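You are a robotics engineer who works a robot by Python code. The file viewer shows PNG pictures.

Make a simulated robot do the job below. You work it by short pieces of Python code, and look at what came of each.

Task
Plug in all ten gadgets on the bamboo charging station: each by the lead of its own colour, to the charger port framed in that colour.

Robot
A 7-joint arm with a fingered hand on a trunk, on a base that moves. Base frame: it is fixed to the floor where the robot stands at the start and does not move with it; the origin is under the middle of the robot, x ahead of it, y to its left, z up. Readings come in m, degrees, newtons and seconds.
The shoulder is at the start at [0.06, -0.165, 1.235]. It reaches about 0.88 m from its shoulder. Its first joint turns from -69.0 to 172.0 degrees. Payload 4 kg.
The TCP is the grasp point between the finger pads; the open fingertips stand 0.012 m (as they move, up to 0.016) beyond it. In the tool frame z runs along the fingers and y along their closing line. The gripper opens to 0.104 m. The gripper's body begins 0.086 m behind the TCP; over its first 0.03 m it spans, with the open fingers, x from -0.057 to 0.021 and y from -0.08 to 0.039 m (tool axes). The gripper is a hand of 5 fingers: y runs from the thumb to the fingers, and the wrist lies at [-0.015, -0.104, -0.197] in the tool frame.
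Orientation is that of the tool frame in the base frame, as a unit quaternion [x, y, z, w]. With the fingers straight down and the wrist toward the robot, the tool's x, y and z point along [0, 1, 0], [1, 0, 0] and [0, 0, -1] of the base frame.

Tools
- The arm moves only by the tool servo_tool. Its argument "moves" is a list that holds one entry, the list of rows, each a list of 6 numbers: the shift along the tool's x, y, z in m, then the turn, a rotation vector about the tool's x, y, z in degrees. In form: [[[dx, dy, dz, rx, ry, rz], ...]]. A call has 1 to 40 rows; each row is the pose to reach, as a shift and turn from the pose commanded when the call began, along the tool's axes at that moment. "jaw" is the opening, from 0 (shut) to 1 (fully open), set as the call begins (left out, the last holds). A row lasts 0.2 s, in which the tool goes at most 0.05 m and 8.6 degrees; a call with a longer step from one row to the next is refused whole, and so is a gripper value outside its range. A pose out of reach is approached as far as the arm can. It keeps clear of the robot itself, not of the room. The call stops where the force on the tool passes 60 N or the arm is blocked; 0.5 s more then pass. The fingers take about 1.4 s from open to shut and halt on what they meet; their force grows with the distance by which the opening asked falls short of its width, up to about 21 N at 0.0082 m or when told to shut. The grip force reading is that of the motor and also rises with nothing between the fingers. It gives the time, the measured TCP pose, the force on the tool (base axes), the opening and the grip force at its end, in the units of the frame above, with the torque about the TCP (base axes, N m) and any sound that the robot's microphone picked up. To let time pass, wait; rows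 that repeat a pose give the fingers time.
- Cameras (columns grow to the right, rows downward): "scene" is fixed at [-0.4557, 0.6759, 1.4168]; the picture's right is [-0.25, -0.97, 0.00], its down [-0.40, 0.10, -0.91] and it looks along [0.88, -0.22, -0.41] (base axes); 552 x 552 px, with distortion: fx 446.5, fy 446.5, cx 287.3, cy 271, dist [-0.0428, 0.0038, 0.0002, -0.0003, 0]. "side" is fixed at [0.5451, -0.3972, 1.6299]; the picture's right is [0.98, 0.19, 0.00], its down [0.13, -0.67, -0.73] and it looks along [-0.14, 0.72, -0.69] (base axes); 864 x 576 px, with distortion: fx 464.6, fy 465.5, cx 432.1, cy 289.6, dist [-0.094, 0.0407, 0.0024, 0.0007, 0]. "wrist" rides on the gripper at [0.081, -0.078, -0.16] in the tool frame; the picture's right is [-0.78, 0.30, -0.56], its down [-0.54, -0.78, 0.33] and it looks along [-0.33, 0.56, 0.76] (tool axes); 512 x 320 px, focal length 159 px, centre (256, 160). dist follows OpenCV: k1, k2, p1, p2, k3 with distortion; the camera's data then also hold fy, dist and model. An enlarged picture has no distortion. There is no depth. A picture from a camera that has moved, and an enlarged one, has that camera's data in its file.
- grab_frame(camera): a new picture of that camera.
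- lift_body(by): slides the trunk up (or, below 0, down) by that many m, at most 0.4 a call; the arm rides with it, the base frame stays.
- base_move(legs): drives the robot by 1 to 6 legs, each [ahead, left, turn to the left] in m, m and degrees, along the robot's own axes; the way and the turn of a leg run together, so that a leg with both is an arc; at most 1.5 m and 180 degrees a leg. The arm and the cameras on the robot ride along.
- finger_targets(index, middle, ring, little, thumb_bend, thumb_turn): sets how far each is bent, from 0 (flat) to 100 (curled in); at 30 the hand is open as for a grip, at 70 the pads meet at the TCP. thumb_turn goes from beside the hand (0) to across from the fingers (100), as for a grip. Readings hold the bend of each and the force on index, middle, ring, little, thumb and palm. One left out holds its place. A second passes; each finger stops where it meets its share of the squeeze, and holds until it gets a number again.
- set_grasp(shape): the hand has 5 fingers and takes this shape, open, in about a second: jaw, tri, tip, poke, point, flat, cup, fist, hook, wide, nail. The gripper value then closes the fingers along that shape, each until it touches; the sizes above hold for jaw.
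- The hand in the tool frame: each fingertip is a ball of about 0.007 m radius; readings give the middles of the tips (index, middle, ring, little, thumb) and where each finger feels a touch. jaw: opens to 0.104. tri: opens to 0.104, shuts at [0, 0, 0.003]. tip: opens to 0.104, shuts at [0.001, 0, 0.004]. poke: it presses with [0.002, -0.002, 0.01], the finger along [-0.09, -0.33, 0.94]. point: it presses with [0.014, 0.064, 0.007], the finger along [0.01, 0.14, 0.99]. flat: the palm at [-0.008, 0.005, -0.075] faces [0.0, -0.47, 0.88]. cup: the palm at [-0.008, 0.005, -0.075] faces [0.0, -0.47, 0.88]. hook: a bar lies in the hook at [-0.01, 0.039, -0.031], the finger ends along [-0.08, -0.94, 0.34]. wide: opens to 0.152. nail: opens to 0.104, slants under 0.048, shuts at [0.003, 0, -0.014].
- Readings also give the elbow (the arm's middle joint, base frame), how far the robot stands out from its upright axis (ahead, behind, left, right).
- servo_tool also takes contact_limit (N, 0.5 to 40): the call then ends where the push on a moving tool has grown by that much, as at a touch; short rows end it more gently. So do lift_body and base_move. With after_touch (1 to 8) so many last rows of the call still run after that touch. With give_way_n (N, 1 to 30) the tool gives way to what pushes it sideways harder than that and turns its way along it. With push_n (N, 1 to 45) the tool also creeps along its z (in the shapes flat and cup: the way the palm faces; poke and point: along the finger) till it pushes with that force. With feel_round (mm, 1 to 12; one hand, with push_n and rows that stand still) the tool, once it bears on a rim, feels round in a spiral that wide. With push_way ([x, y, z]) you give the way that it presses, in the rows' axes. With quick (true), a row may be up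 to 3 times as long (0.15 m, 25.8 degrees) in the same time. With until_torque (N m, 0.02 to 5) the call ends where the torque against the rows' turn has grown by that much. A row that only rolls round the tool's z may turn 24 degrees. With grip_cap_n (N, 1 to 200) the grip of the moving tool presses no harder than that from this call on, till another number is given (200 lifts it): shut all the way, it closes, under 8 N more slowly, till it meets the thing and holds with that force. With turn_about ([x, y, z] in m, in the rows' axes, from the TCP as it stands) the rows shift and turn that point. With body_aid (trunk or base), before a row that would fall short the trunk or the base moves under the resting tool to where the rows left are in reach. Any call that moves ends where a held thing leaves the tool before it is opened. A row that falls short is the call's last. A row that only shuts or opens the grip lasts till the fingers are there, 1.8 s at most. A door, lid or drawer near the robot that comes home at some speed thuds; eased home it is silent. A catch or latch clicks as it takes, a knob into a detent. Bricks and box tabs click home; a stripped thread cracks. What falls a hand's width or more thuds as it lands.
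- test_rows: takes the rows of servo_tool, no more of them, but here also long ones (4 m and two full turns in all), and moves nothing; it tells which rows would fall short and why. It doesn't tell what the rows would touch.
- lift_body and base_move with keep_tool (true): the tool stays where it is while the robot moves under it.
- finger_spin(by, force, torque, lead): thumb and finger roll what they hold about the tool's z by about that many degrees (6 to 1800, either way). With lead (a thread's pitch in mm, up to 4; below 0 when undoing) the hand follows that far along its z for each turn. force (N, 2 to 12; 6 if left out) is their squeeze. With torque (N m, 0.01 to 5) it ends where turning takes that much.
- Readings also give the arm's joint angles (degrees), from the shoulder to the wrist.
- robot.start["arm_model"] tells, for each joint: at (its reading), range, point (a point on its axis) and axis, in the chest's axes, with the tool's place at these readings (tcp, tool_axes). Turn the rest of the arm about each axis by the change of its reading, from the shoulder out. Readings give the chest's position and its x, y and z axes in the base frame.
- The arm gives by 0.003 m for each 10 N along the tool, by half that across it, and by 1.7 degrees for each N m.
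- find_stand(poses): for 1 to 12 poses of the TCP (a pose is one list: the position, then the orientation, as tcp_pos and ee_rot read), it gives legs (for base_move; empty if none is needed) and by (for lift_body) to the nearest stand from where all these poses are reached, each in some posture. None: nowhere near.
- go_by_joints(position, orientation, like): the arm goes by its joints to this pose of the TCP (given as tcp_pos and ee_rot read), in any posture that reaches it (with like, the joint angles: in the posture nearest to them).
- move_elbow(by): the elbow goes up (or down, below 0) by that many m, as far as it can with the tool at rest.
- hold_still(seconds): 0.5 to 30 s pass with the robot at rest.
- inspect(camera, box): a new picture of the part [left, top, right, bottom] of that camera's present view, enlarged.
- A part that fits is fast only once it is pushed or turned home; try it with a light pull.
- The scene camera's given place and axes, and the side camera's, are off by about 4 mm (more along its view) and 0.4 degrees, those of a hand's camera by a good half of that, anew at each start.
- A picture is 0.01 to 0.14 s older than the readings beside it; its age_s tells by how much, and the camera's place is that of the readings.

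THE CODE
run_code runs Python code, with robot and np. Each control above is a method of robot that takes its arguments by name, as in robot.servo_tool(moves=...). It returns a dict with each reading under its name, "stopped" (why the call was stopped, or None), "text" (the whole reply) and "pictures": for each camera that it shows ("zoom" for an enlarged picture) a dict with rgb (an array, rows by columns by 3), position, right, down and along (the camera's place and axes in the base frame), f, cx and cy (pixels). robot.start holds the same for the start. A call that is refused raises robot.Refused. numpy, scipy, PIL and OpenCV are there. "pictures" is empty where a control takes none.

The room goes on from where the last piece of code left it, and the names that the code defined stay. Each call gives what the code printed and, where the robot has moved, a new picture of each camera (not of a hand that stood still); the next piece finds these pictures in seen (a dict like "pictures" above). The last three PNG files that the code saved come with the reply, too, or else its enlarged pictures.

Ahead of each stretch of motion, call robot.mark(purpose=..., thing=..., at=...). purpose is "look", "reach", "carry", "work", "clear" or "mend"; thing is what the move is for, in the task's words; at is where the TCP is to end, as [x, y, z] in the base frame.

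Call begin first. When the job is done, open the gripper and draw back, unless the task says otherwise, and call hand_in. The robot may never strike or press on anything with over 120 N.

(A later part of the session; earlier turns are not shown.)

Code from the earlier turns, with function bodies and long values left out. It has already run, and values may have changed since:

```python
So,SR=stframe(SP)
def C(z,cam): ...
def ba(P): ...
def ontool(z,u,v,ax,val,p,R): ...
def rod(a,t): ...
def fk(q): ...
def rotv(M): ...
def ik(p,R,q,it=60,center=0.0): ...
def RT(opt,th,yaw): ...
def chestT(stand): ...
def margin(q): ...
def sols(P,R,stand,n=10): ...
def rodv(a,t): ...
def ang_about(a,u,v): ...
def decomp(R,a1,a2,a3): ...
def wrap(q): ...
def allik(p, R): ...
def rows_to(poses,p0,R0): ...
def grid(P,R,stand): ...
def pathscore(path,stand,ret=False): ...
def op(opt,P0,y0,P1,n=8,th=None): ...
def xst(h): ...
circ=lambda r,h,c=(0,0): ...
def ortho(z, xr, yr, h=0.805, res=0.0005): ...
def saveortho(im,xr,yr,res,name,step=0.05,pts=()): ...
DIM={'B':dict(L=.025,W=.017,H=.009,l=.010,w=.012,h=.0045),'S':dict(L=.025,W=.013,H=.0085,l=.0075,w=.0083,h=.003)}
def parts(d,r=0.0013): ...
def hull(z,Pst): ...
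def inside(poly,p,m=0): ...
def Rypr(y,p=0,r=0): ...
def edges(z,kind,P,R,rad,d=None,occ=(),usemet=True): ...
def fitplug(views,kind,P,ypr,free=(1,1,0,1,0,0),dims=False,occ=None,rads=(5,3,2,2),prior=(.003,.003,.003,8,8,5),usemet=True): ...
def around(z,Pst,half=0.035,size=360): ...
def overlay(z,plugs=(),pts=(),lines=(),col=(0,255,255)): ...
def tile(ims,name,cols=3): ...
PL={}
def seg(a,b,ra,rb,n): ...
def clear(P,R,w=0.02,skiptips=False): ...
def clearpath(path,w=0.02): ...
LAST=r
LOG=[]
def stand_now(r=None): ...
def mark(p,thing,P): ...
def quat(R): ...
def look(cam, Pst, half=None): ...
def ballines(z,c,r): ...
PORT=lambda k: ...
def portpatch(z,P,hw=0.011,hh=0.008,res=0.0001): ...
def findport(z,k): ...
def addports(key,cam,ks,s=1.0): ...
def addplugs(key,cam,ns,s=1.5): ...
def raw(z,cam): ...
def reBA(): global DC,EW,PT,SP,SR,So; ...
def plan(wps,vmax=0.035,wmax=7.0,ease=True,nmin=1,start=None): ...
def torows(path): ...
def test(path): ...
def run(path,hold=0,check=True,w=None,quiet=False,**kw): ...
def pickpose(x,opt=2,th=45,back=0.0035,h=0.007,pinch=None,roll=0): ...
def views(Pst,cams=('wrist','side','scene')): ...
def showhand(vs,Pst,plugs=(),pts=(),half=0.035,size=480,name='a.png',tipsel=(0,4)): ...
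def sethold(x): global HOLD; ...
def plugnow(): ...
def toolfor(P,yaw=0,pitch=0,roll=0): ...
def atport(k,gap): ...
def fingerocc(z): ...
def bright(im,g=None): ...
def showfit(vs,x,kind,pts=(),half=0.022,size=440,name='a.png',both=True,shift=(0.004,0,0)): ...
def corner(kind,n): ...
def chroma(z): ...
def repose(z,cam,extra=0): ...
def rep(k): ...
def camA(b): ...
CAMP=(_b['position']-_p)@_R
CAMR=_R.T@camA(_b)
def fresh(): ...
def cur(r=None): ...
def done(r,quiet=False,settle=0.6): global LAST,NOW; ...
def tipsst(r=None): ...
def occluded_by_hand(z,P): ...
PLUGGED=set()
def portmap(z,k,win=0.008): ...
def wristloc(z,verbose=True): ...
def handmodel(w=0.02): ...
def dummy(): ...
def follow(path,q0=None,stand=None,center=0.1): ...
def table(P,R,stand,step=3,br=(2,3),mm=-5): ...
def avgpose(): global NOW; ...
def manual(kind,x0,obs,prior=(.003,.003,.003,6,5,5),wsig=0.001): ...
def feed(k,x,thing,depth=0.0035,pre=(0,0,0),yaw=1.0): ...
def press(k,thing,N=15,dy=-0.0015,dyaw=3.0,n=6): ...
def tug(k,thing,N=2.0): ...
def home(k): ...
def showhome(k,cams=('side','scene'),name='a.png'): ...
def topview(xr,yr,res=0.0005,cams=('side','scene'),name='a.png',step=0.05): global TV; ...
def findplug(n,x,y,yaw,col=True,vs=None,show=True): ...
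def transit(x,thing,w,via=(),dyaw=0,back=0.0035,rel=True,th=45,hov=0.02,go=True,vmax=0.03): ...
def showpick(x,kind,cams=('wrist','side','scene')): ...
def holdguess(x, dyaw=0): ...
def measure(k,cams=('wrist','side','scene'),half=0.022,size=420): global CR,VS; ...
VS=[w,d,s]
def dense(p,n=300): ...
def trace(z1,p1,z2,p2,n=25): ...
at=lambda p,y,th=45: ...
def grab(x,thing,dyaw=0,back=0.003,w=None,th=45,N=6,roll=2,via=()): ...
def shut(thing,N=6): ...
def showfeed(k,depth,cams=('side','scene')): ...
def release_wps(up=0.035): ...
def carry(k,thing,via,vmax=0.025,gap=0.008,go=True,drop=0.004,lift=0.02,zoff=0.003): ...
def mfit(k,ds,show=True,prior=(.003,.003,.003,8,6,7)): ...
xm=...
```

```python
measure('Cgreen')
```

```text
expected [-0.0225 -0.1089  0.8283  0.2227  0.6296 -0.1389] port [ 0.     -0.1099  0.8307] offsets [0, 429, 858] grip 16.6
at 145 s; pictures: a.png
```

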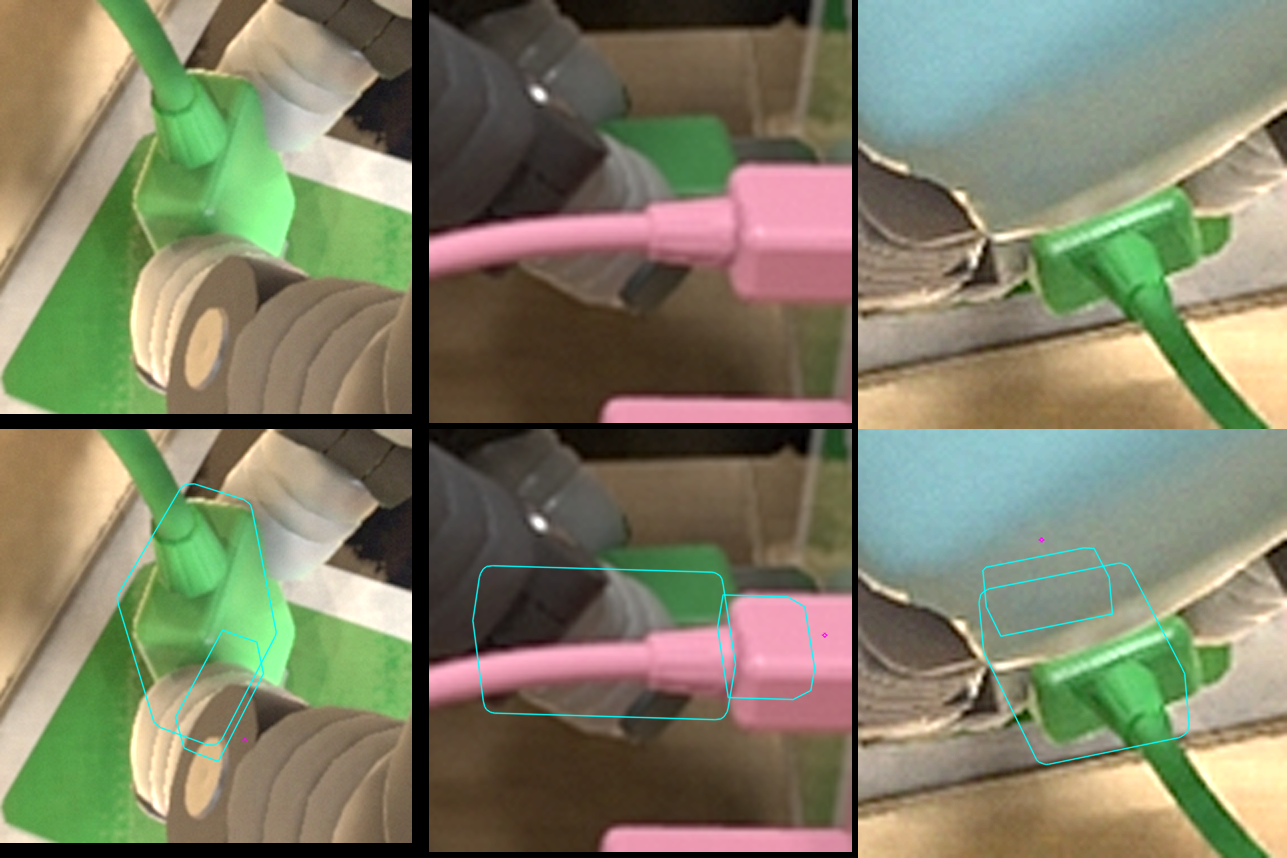

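```python
xm=mfit('Cgreen',[dict(rtr=(208,213),rtl=(251,87),rbr=(137,207),ftl=(291,198)),dict(ftl=(291,121),mtl=(378,145)),dict(rtl=(179,243),rtr=(321,194),rbr=(339,256),rbl=(197,308))],show=False)
sethold(xm); P,R=cur()
path=plan([(P+[-0.003,0,0],R),toolfor(atport('Cgreen',0.003),0)],vmax=0.003,wmax=3,ease=False)
mark('mend','green lead',path[-1][0]); run(path,hold=1); avgpose(); print(LAST['fingertips'][4]); measure('Cgreen')
```

```text
res [ 0.3  1.5  1.  -0.4  0.6 -1.3 -1.4  0.3  0.3 -1.3  0.7 -0.   1.3  1.5  0.4  0.6 -0.8 -0.2  0.3 -0.2] wrist shift [-0.4 -0.5 -1.3]
   fit [-0.0216 -0.1091  0.8318  5.1403  0.5405 -7.692 ] tip vs port [-0.6  2.7  0.9]
t 146.5 | P [-0.0291 -0.1078  0.8354] (settled [0.1 1.4 1.3] ) F [-0.2  0.6 -0.6] w 0.0102 grip 9.6 q [ -10   17    6   86 -142   22   98] elb [-0.4  -0.41  1.06]
    off mm [1.4 0.7 0.2] deg [ 0.  -0.2  0.2]
[-0.0004, -0.0147, 0.0029]
   expected [-0.0228 -0.1099  0.8302  0.2274 -0.1722  0.0407] port [ 0.     -0.1099  0.8307] offsets [0, 429, 858] grip 9.6
at 147 s; pictures: scene, wrist, side, a.png
```

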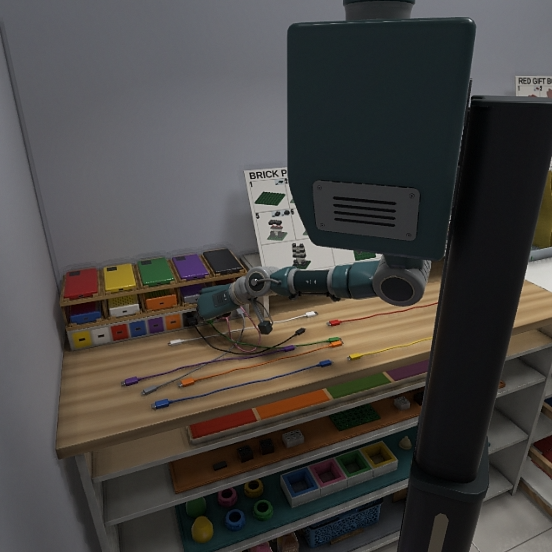

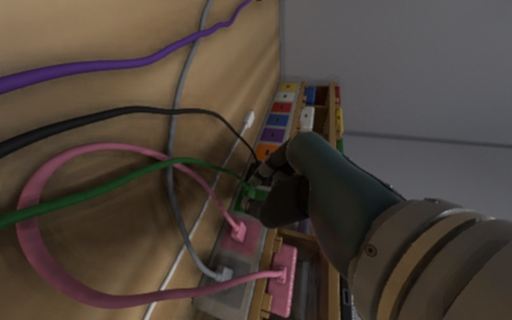

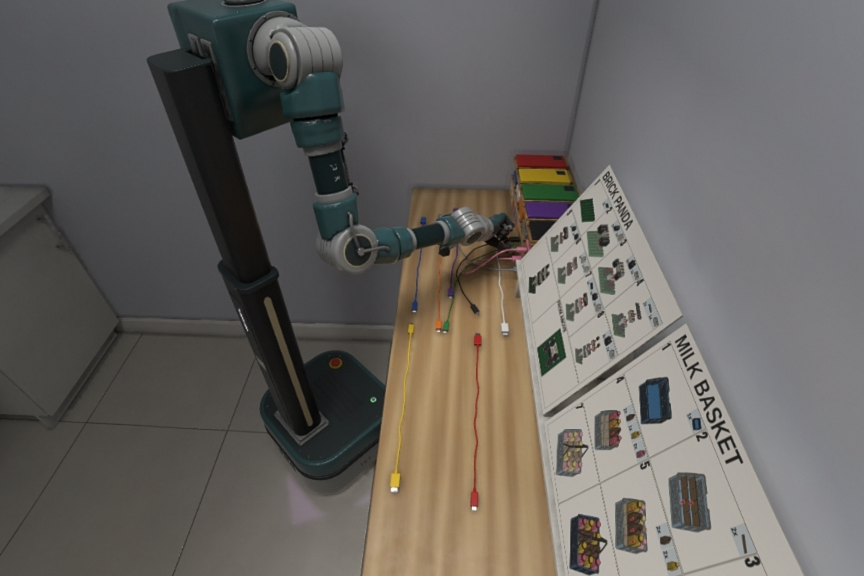

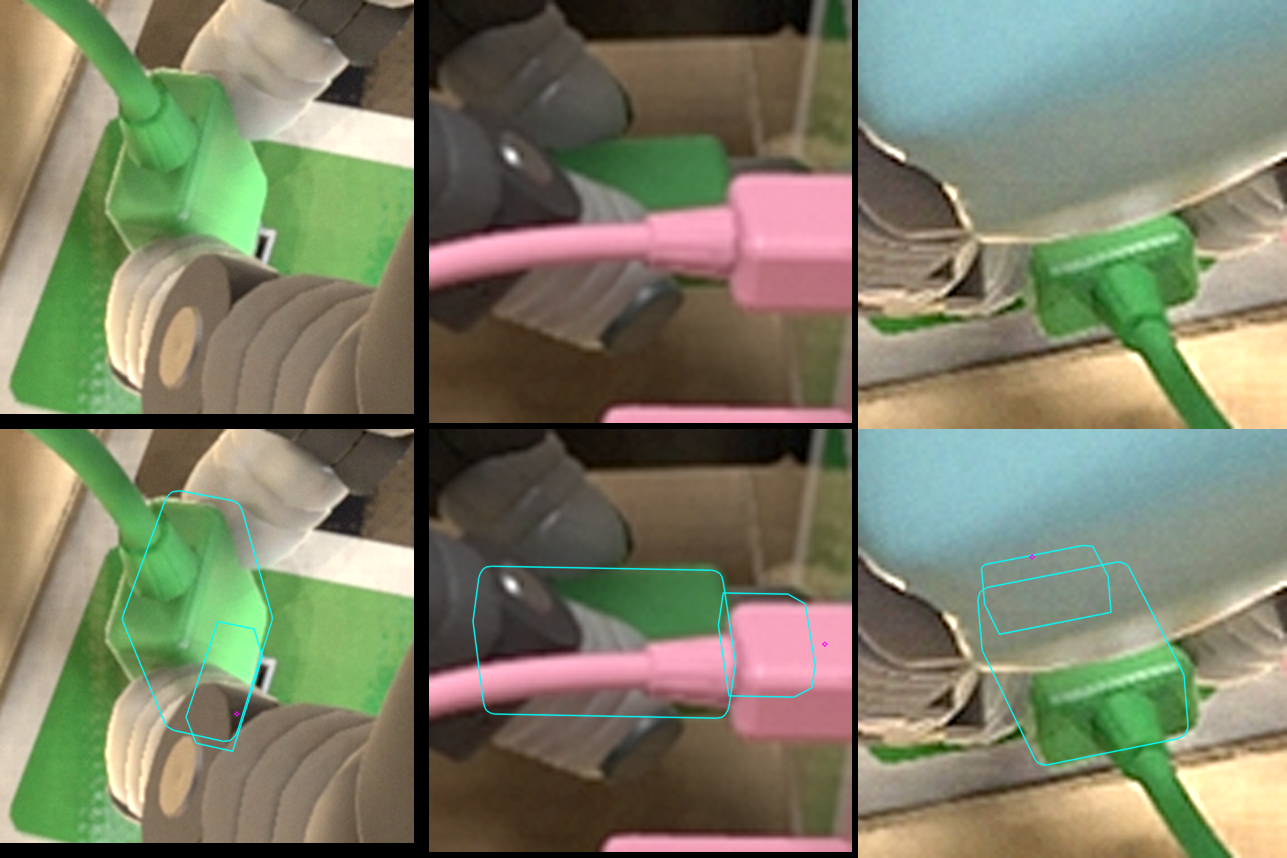

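```python
xm=mfit('Cgreen',[dict(rtr=(183,219),rtl=(220,81),rbr=(109,209),ftl=(263,190)),dict(ftl=(290,141)),dict(rtl=(181,272),rtr=(327,229),rbr=(337,290),rbl=(189,333))],show=False)
tip,F=feed('Cgreen',xm,'green lead',yaw=0); print(LAST['fingertips'][4]); showfeed('Cgreen',0.002)
```

```text
res [ 0.3 -0.3 -0.2  0.4  1.3 -0.1 -0.9 -0.1  0.7 -0.9  0.6 -0.2 -0.2  1.1 -0.5  0.9  1.1 -0.4] wrist shift [-0.6 -0.7 -1.4]
   fit [-0.0222 -0.1104  0.8309  1.8883 -1.7832 -3.6577] tip vs port [-1.1  0.2  0.9]
   feed: F [-3.6 -0.2  0.4]
   tip vs port mm [ 2.6 -1.4  0.6] (home at 8.5) ypr [-0.3 -0.2  0.1] ff 18.5 18.8 tq [-0.03  0.01  0.02]
[-0.0027, -0.0136, 0.0027]
at 149 s; pictures: scene, wrist, side, a.png
```

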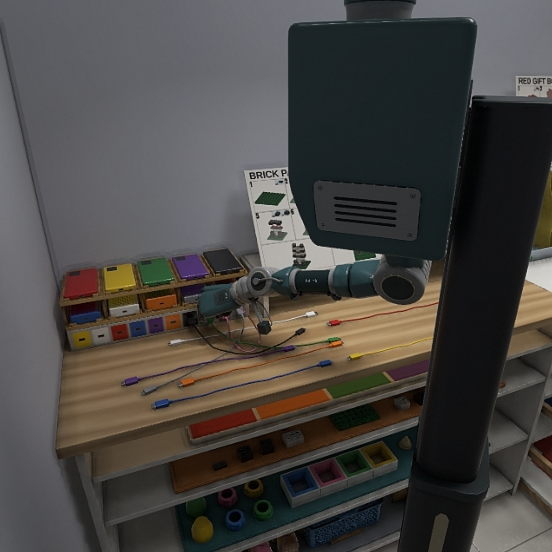

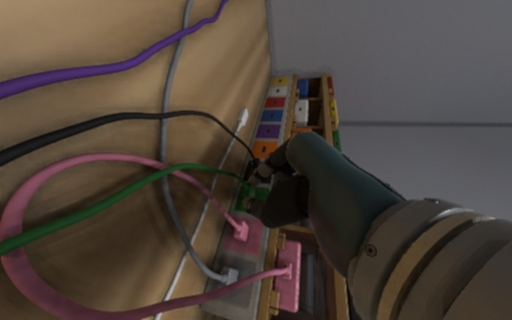

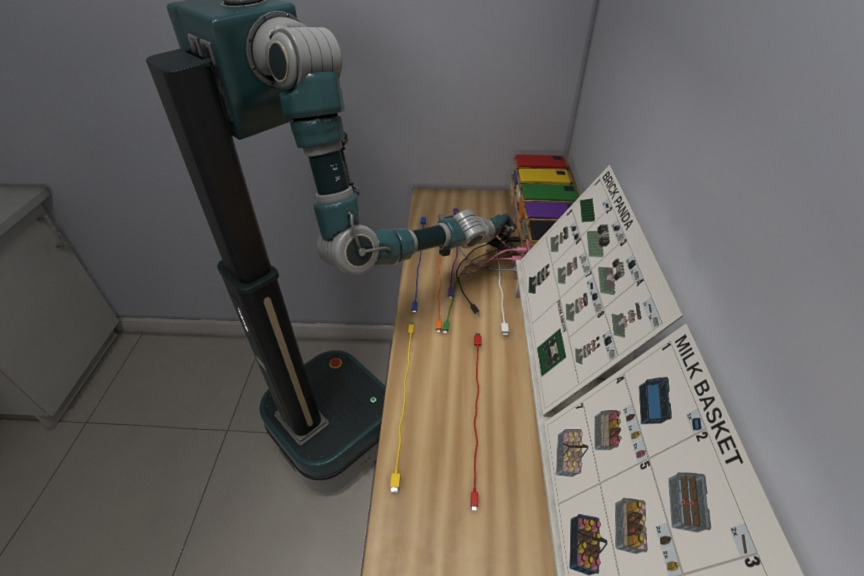

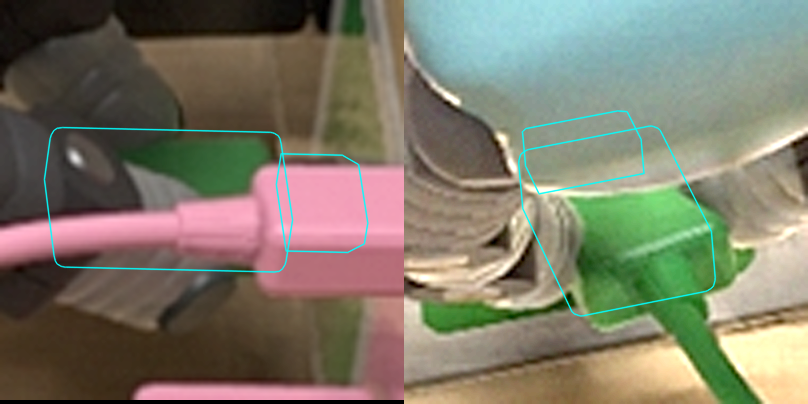

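```python
if press('Cgreen','green lead',dy=0.0018,dyaw=-1.0,n=7): tug('Cgreen','green lead')
print(LAST['fingertips'][4]); showhome('Cgreen',name='b.png')
```

```text
mean force: [-10.51, -3.55, 2.07] / heard: snap
   press: F [-12.4  -1.3   2.8]
   tip vs port mm [11.4 -0.9  0.9] (home at 8.5) ypr [-1.2  0.2 -0.1] ff 22.6 24.7 tq [-0.05  0.04  0.02]
    mean force: [0.37, -1.26, 0.3]
   tug: F [ 4.3 -1.  -1. ]
   tip vs port mm [ 7.6 -0.9  0.6] (home at 8.5) ypr [-1.4 -0.4 -0.2] ff 19.8 21.3 tq [-0.   -0.02 -0.05]
[-0.0016, -0.0143, 0.0031]
at 152 s; pictures: scene, wrist, side, b.png
```

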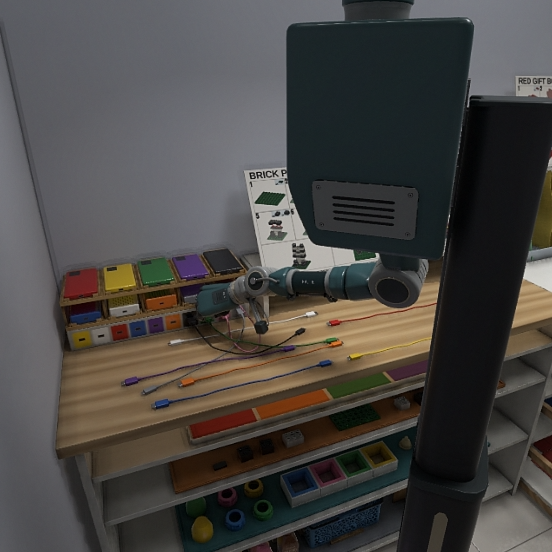

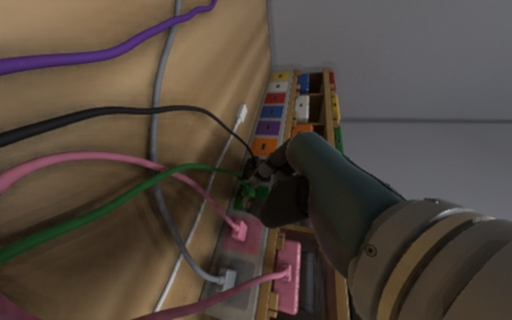

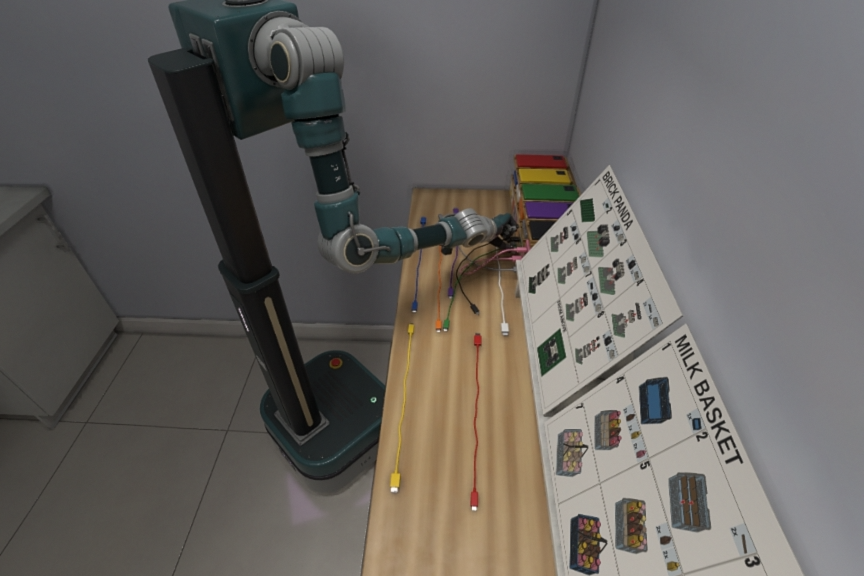

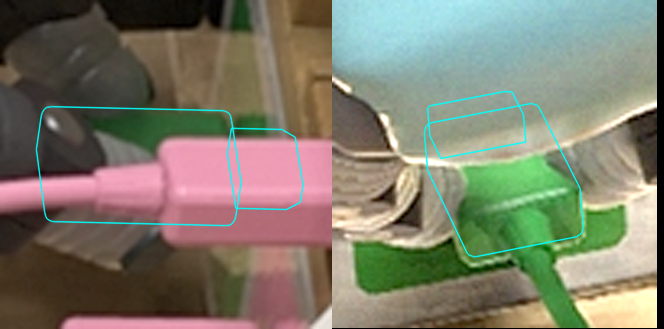

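```python
PLUGGED.add('Cgreen')
topview((-0.31,-0.13),(-0.1,0.15),0.0005,cams=('scene',))
findplug('greyS',-0.2245,0.065,108,col=False)
transit(PL['greyS'],'grey lead',0.024,via=[at([-0.13,-0.06,0.92],30),at([-0.21,0.03,0.89],85)],go=False);
```

```text
greyS [ -0.2249   0.0652   0.8057 106.7406   0.       0.    ] [33] 0.23
23 {'bench': 0.0118, 'wall': 0.1754, 'riser': 0.1043, 'leg': 0.1135, 'station': 0.0388, 'shelf': 0.0336, 'gadgets': 0.0336, 'board': 0.1156}
every row is in reach
(array([  -9.,   15.,    9.,   84., -138.,   21.,   96.]), True, array([-0.4 , -0.4 ,  1.06]))
(array([ -16.,    8.,   14.,  101., -144.,   32.,   96.]), True, array([-0.46, -0.4 ,  1.06]))
(array([ -19.,   19.,    7.,  108., -132.,   39.,   88.]), True, array([-0.42, -0.45,  1.08]))
(array([ -15.,   29.,   -2.,  106., -115.,   43.,   74.]), True, array([-0.37, -0.47,  1.1 ]))
(array([  -6.,   33.,  -11.,   99., -100.,   52.,   56.]), True, array([-0.32, -0.45,  1.1 ]))
(array([  6.,  32., -20.,  87., -92.,  65.,  40.]), True, array([-0.29, -0.4 ,  1.1 ]))
(array([ 20.,  28., -29.,  68., -89.,  79.,  22.]), True, array([-0.26, -0.33,  1.11]))
(array([ 28.,  22., -35.,  50., -89.,  82.,   9.]), True, array([-0.25, -0.27,  1.11]))
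at 152 s; pictures: scene, wrist, side, a.png, b.png
```

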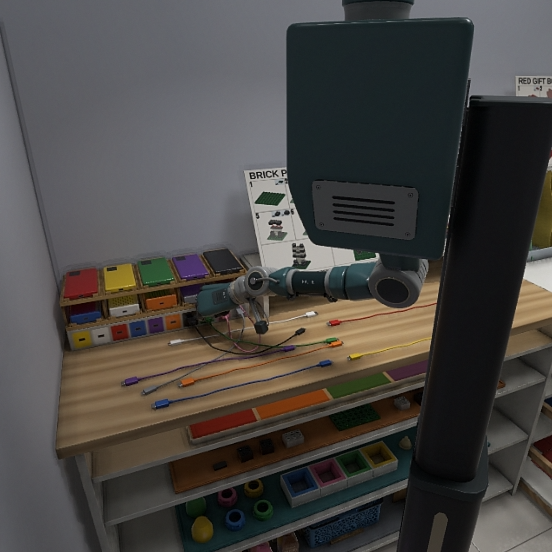

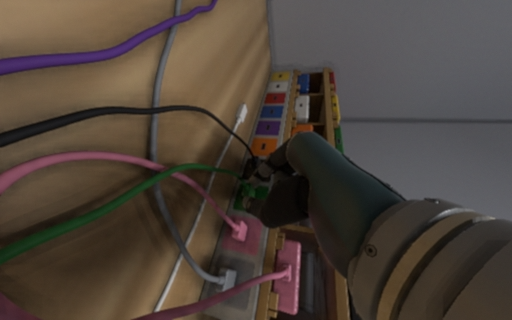

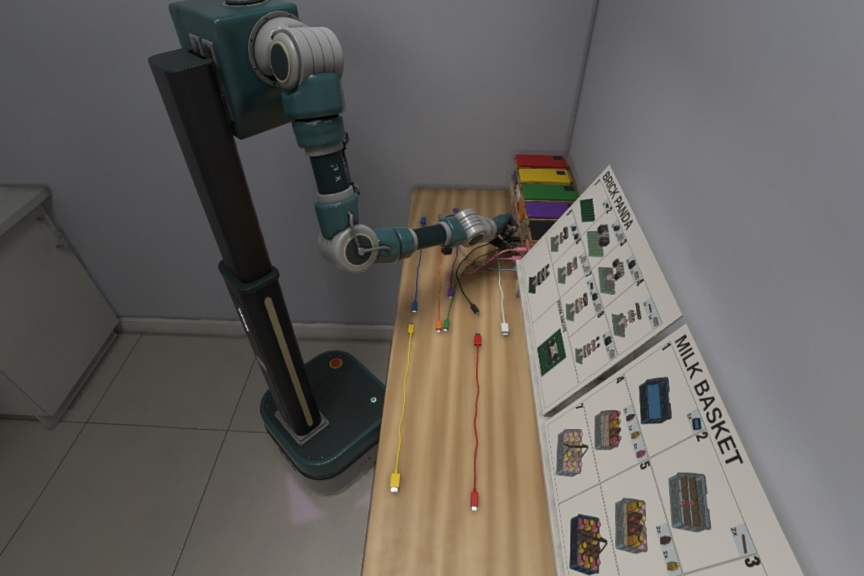

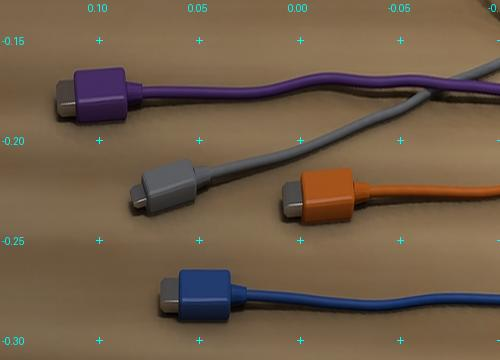

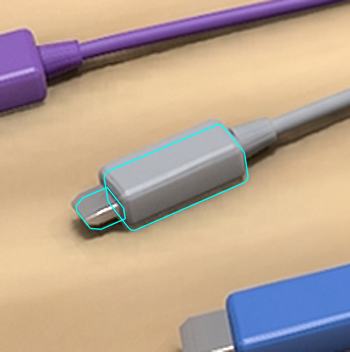

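```python
transit(PL['greyS'],'grey lead',0.024,via=[at([-0.13,-0.06,0.92],30),at([-0.21,0.03,0.89],85)])
def refit(n,col=True,cams=('wrist','side','scene')):
    global VS
    x=PL[n]; VS=[]
    for c in cams:
        z=look(c,x[:3])
        if c=='wrist':
            P,R=cur(); A=SR@R@CAMR; z.update(position=ba(P+R@CAMP),right=A[:,0],down=A[:,1],along=A[:,2]); z=C(z,'wrist')
        VS.append(z)
    f=fitplug([chroma(z) for z in VS] if col else VS,n[-1],x[:3],x[3:],rads=(8,5,3,2),prior=(.003,.003,.003,6,8,5),usemet=False,occ=[fingerocc(z) for z in VS]); print(n,x,'->',f[0],f[2],round(f[3],2))
    T=tipsst(); tile([overlay(b,[(n[-1],f[0])],lines=[ballines(b,t,.007) for t in T[[0,4]]]) for b in [around(z,x[:3]+[0,0,.004],0.03,340) for z in VS]],'a.png',4); return f[0]
xf=refit('greyS'); showhome('Cgreen',('scene',),name='b.png')
```

```text
23 {'bench': 0.0118, 'wall': 0.1754, 'riser': 0.1043, 'leg': 0.1135, 'station': 0.0388, 'shelf': 0.0336, 'gadgets': 0.0336, 'board': 0.1156}
t 159.1 | P [-0.2285  0.0585  0.8257] (settled [-1.7  2.6 -0.6] ) F [-0.2 -1.2 -0.3] w 0.026 grip 0.0 q [ 28  23 -36  51 -87  82   9] elb [-0.25 -0.27  1.11]
    off mm [-5.4  2.9  1.6] deg [0.3 0.7 0.2]
greyS [ -0.2249   0.0652   0.8057 106.7406   0.       0.    ] -> [ -0.2233   0.066    0.8057 106.5307   0.       0.    ] [44, 22, 40] 0.24
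at 159 s; pictures: scene, wrist, side, a.png, b.png
```

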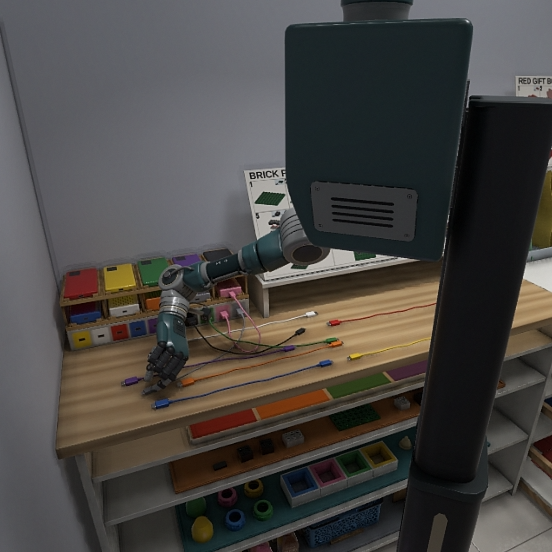

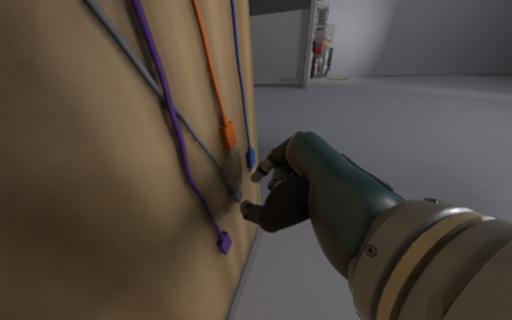

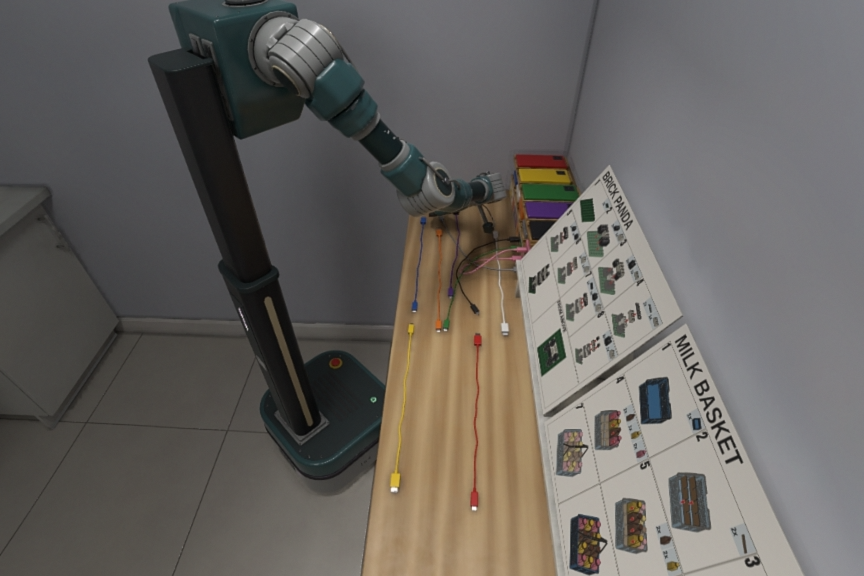

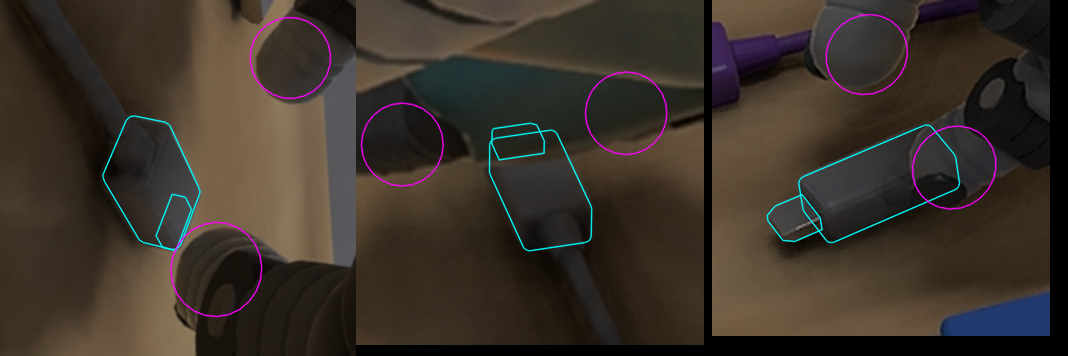

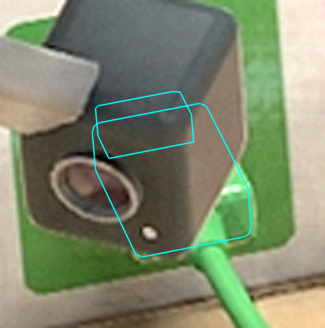

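```python
PL['greyS']=xf
grab(xf,'grey lead',roll=2); shut('grey lead'); y=holdguess(xf); assert min(LAST['finger forces'][0],LAST['finger forces'][4])>12
carry('Ggrey','grey lead',[([-0.195,0.015,0.872],90),([-0.125,-0.06,0.898],35)],vmax=0.02); print(LAST['fingertips'][4]); measure('Ggrey')
```

```text
near: [1.1 0.2 2.5] F [ 0.1  0.3 -0.4]
    mean force: [0.33, -0.81, 3.31]
down: [ 0.8 -1.  -0.7] F [ 0.2 -0.6  5.2] tips z [0.8075 0.8093] ff [3.2, 0.1, 0.0, 0.1, 2.2, 0.1]
    mean force: [-0.79, -0.64, 5.77]
shut: grip 20.7 ff [20.3, 0.0, 0.1, 0.0, 15.9, 0.1] tips z [0.8072 0.8093] apart 0.0228 F [ 0.3 -0.9  5.8]
22 {'bench': 0.0254, 'station': 0.0233, 'shelf': 0.0197, 'gadgets': 0.0216} home clear 0.0029
t 168.4 | P [-0.028  -0.0902  0.8897] (settled [2.6 1.5 0.5] ) F [-0.6 -0.7  0. ] w 0.013 grip 9.1 q [ -10   15    9   96 -152   32  108] elb [-0.41 -0.4   1.06]
    off mm [1.7 1.  1. ] deg [-0.3 -0.4 -0.1]
[-0.001, -0.0119, 0.0018]
   expected [-0.0232 -0.0897  0.8855  0.0135 -0.5299 -0.3458] port [ 0.0037 -0.0899  0.8817] offsets [0, 432, 864] grip 9.1
at 168 s; pictures: scene, wrist, side, a.png
```

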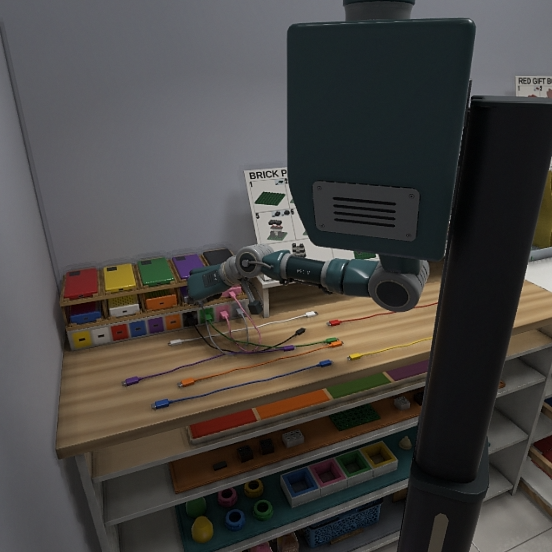

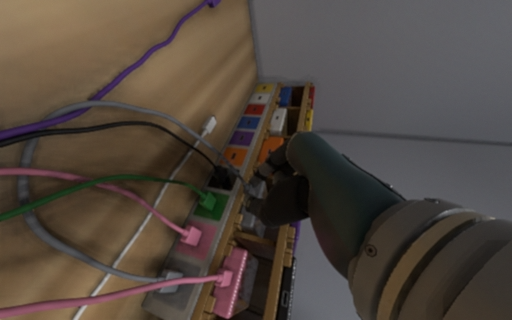

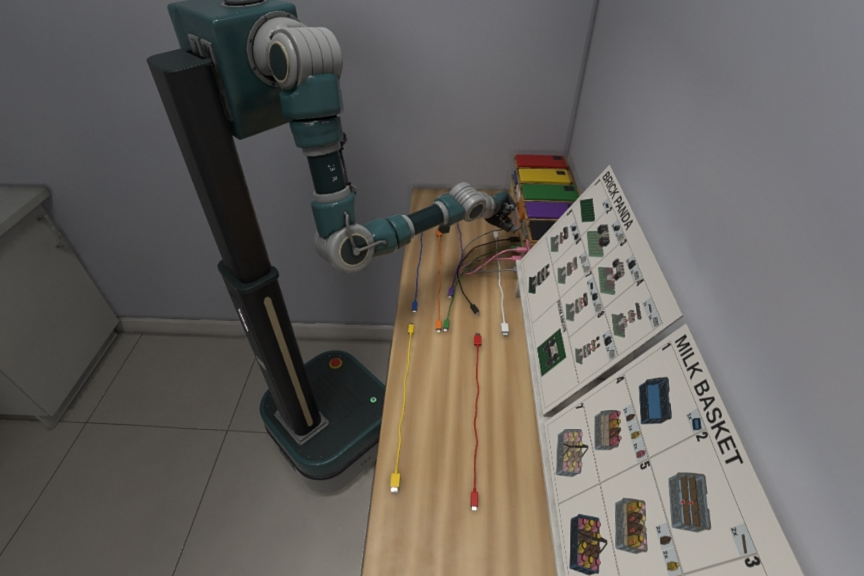

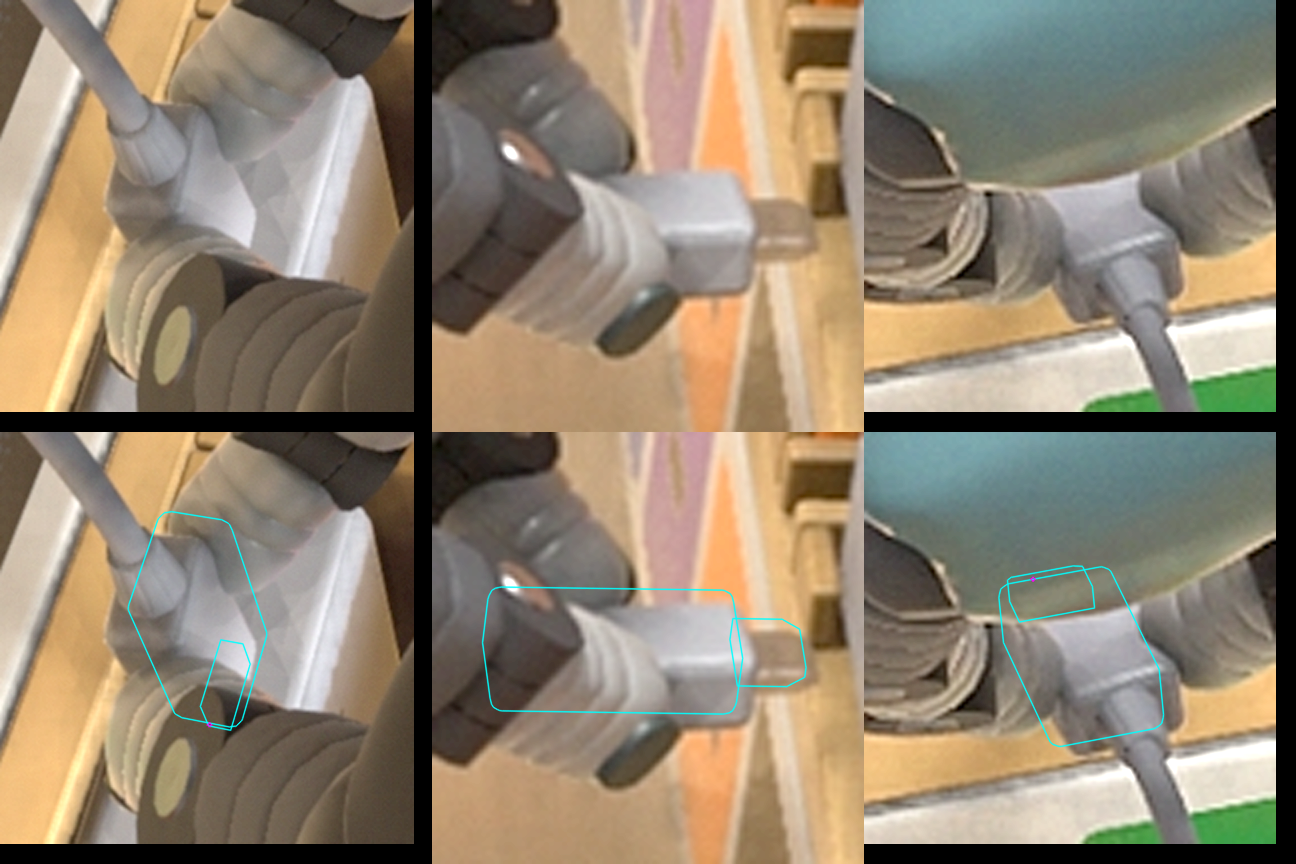

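```python
xm=mfit('Ggrey',[dict(rtr=(176,216),rtl=(207,109),rbr=(108,210),ftl=(253,212)),dict(ftl=(302,177),ftr=(318,236),fbr=(315,289),mtl=(372,207),mtr=(380,239)),dict(rtl=(207,266),rtr=(309,234),rbr=(318,289),rbl=(214,319))],show=False)
tip,F=feed('Ggrey',xm,'grey lead',depth=0.003,yaw=0); print(LAST['fingertips'][4]); showfeed('Ggrey',0.002)
```

```text
res [ 0.7 -0.1 -1.2  0.9  1.  -0.6 -0.4 -0.3 -0.4 -1.3 -0.2 -1.1 -0.9  0.7  0.6 -0.2  1.3  1.  -0.4 -1.   0.5  0.5  0.4  1.   0.3  0.3] wrist shift [-0.3 -0.4 -0.1]
   fit [-0.0224 -0.0915  0.8845  2.801  -2.3861 -3.7048] tip vs port [-6.8 -0.7  3.6]
   feed: F [-2.  -0.3  0.5]
   tip vs port mm [ 3.3  0.3 -0.1] (home at 6.8) ypr [0.2 0.3 0. ] ff 14.4 14.3 tq [0.01 0.04 0.01]
[-0.0019, -0.0094, 0.0012]
at 171 s; pictures: scene, wrist, side, a.png
```

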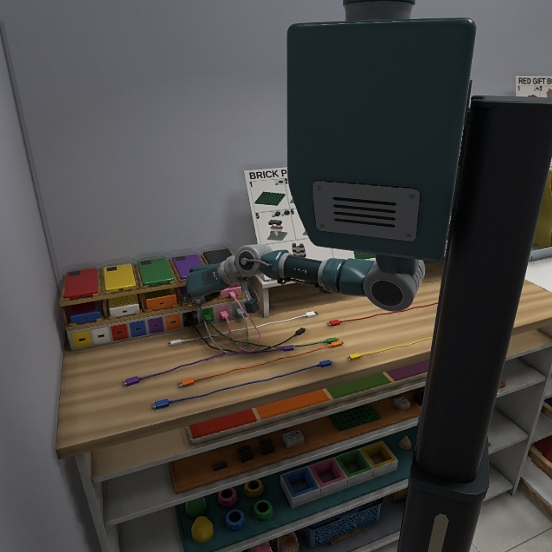

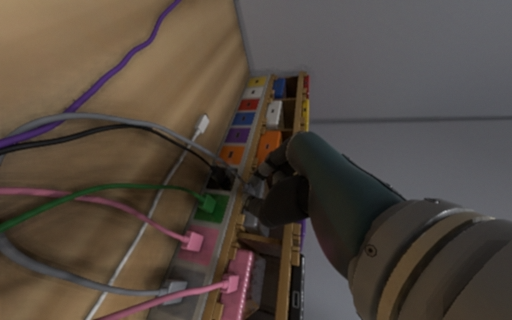

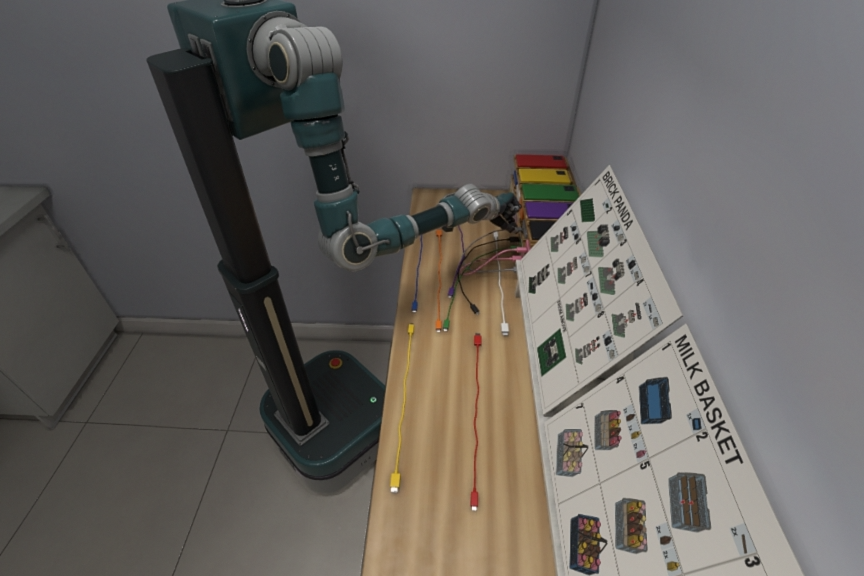

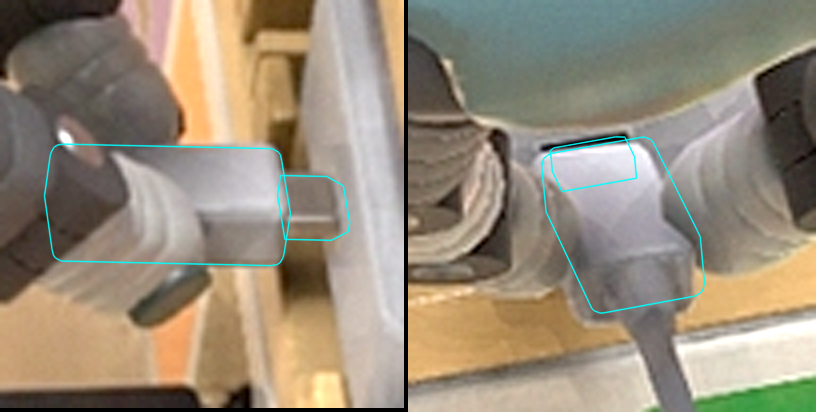

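```python
if press('Ggrey','grey lead',N=13,dy=-0.0018,dyaw=3.0,n=6): tug('Ggrey','grey lead')
showhome('Ggrey',name='b.png'); topview((-0.30,-0.04),(-0.45,0.13),0.00055,cams=('side','scene'))
```

```text
mean force: [-11.54, 0.25, 1.94]
   press: F [-13.    2.3   1.3]
   tip vs port mm [5.7 0.9 0.7] (home at 6.8) ypr [3.4 0.6 0. ] ff 20.8 19.2 tq [-0.01  0.05  0.02]
at 174 s; pictures: scene, wrist, side, b.png, a.png
```

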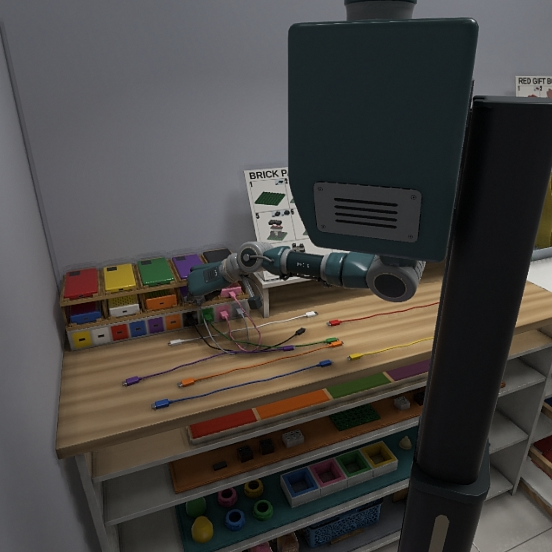

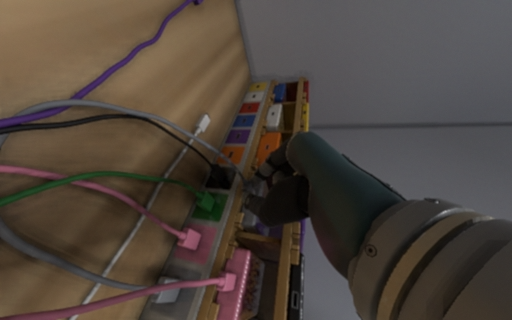

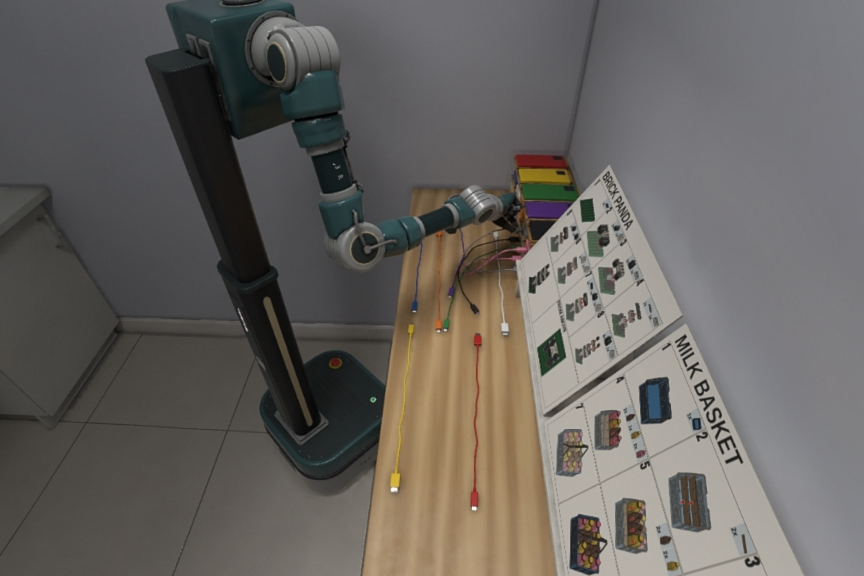

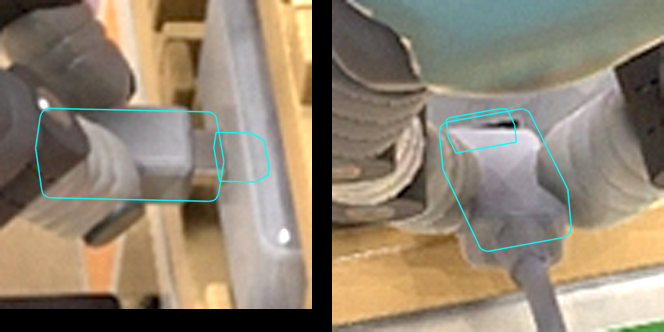

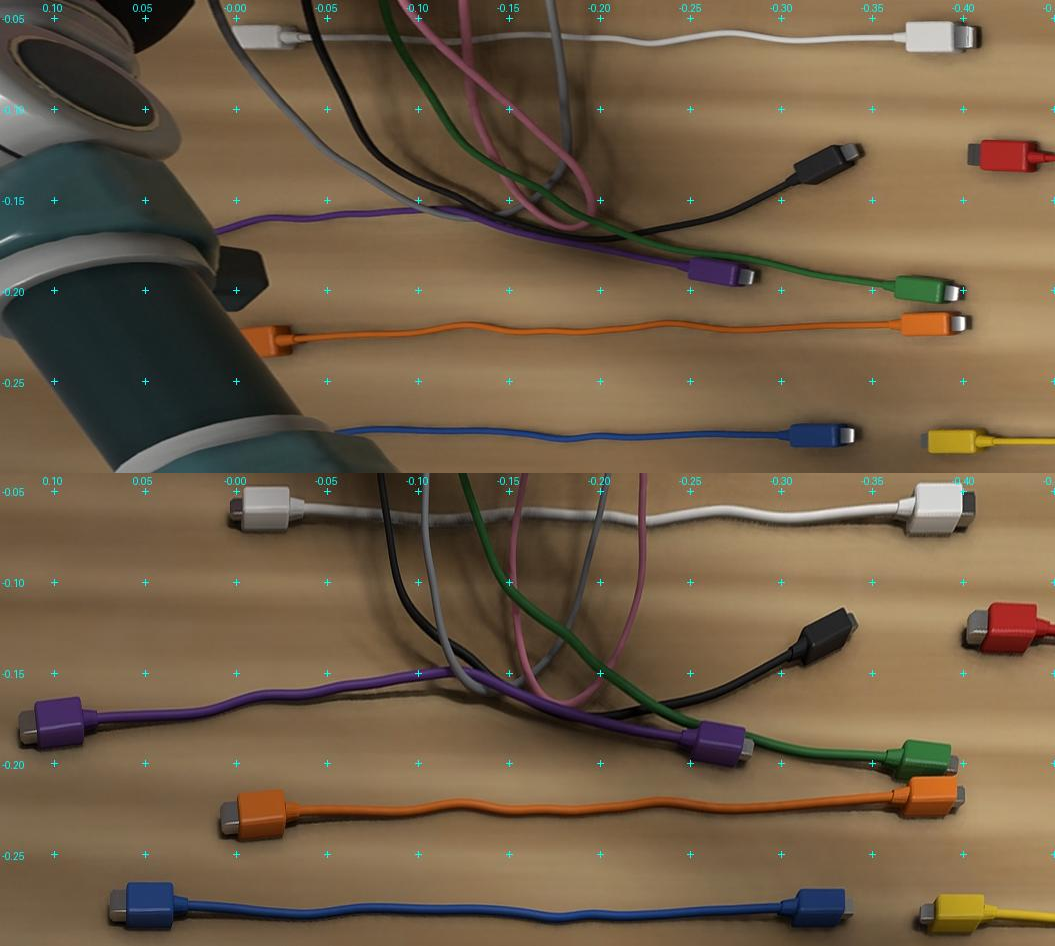

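```python
print(LAST['fingertips'][0],LAST['fingertips'][4],LAST['finger forces'],LAST['touch']); measure('Ggrey')
```

```text
[0.0006, 0.0102, 0.0027] [0.0018, -0.0104, 0.0026] [20.8, 0.1, 0.1, 0.0, 19.2, 0.0] [[0.0015, 0.0066, 0.0025], None, None, None, [0.0018, -0.0061, 0.0028]]
   expected [-0.0099 -0.0901  0.8825  3.3582  0.6434  0.0221] port [ 0.0037 -0.0899  0.8817] offsets [0, 432, 864] grip 21.3
at 174 s; pictures: a.png
```

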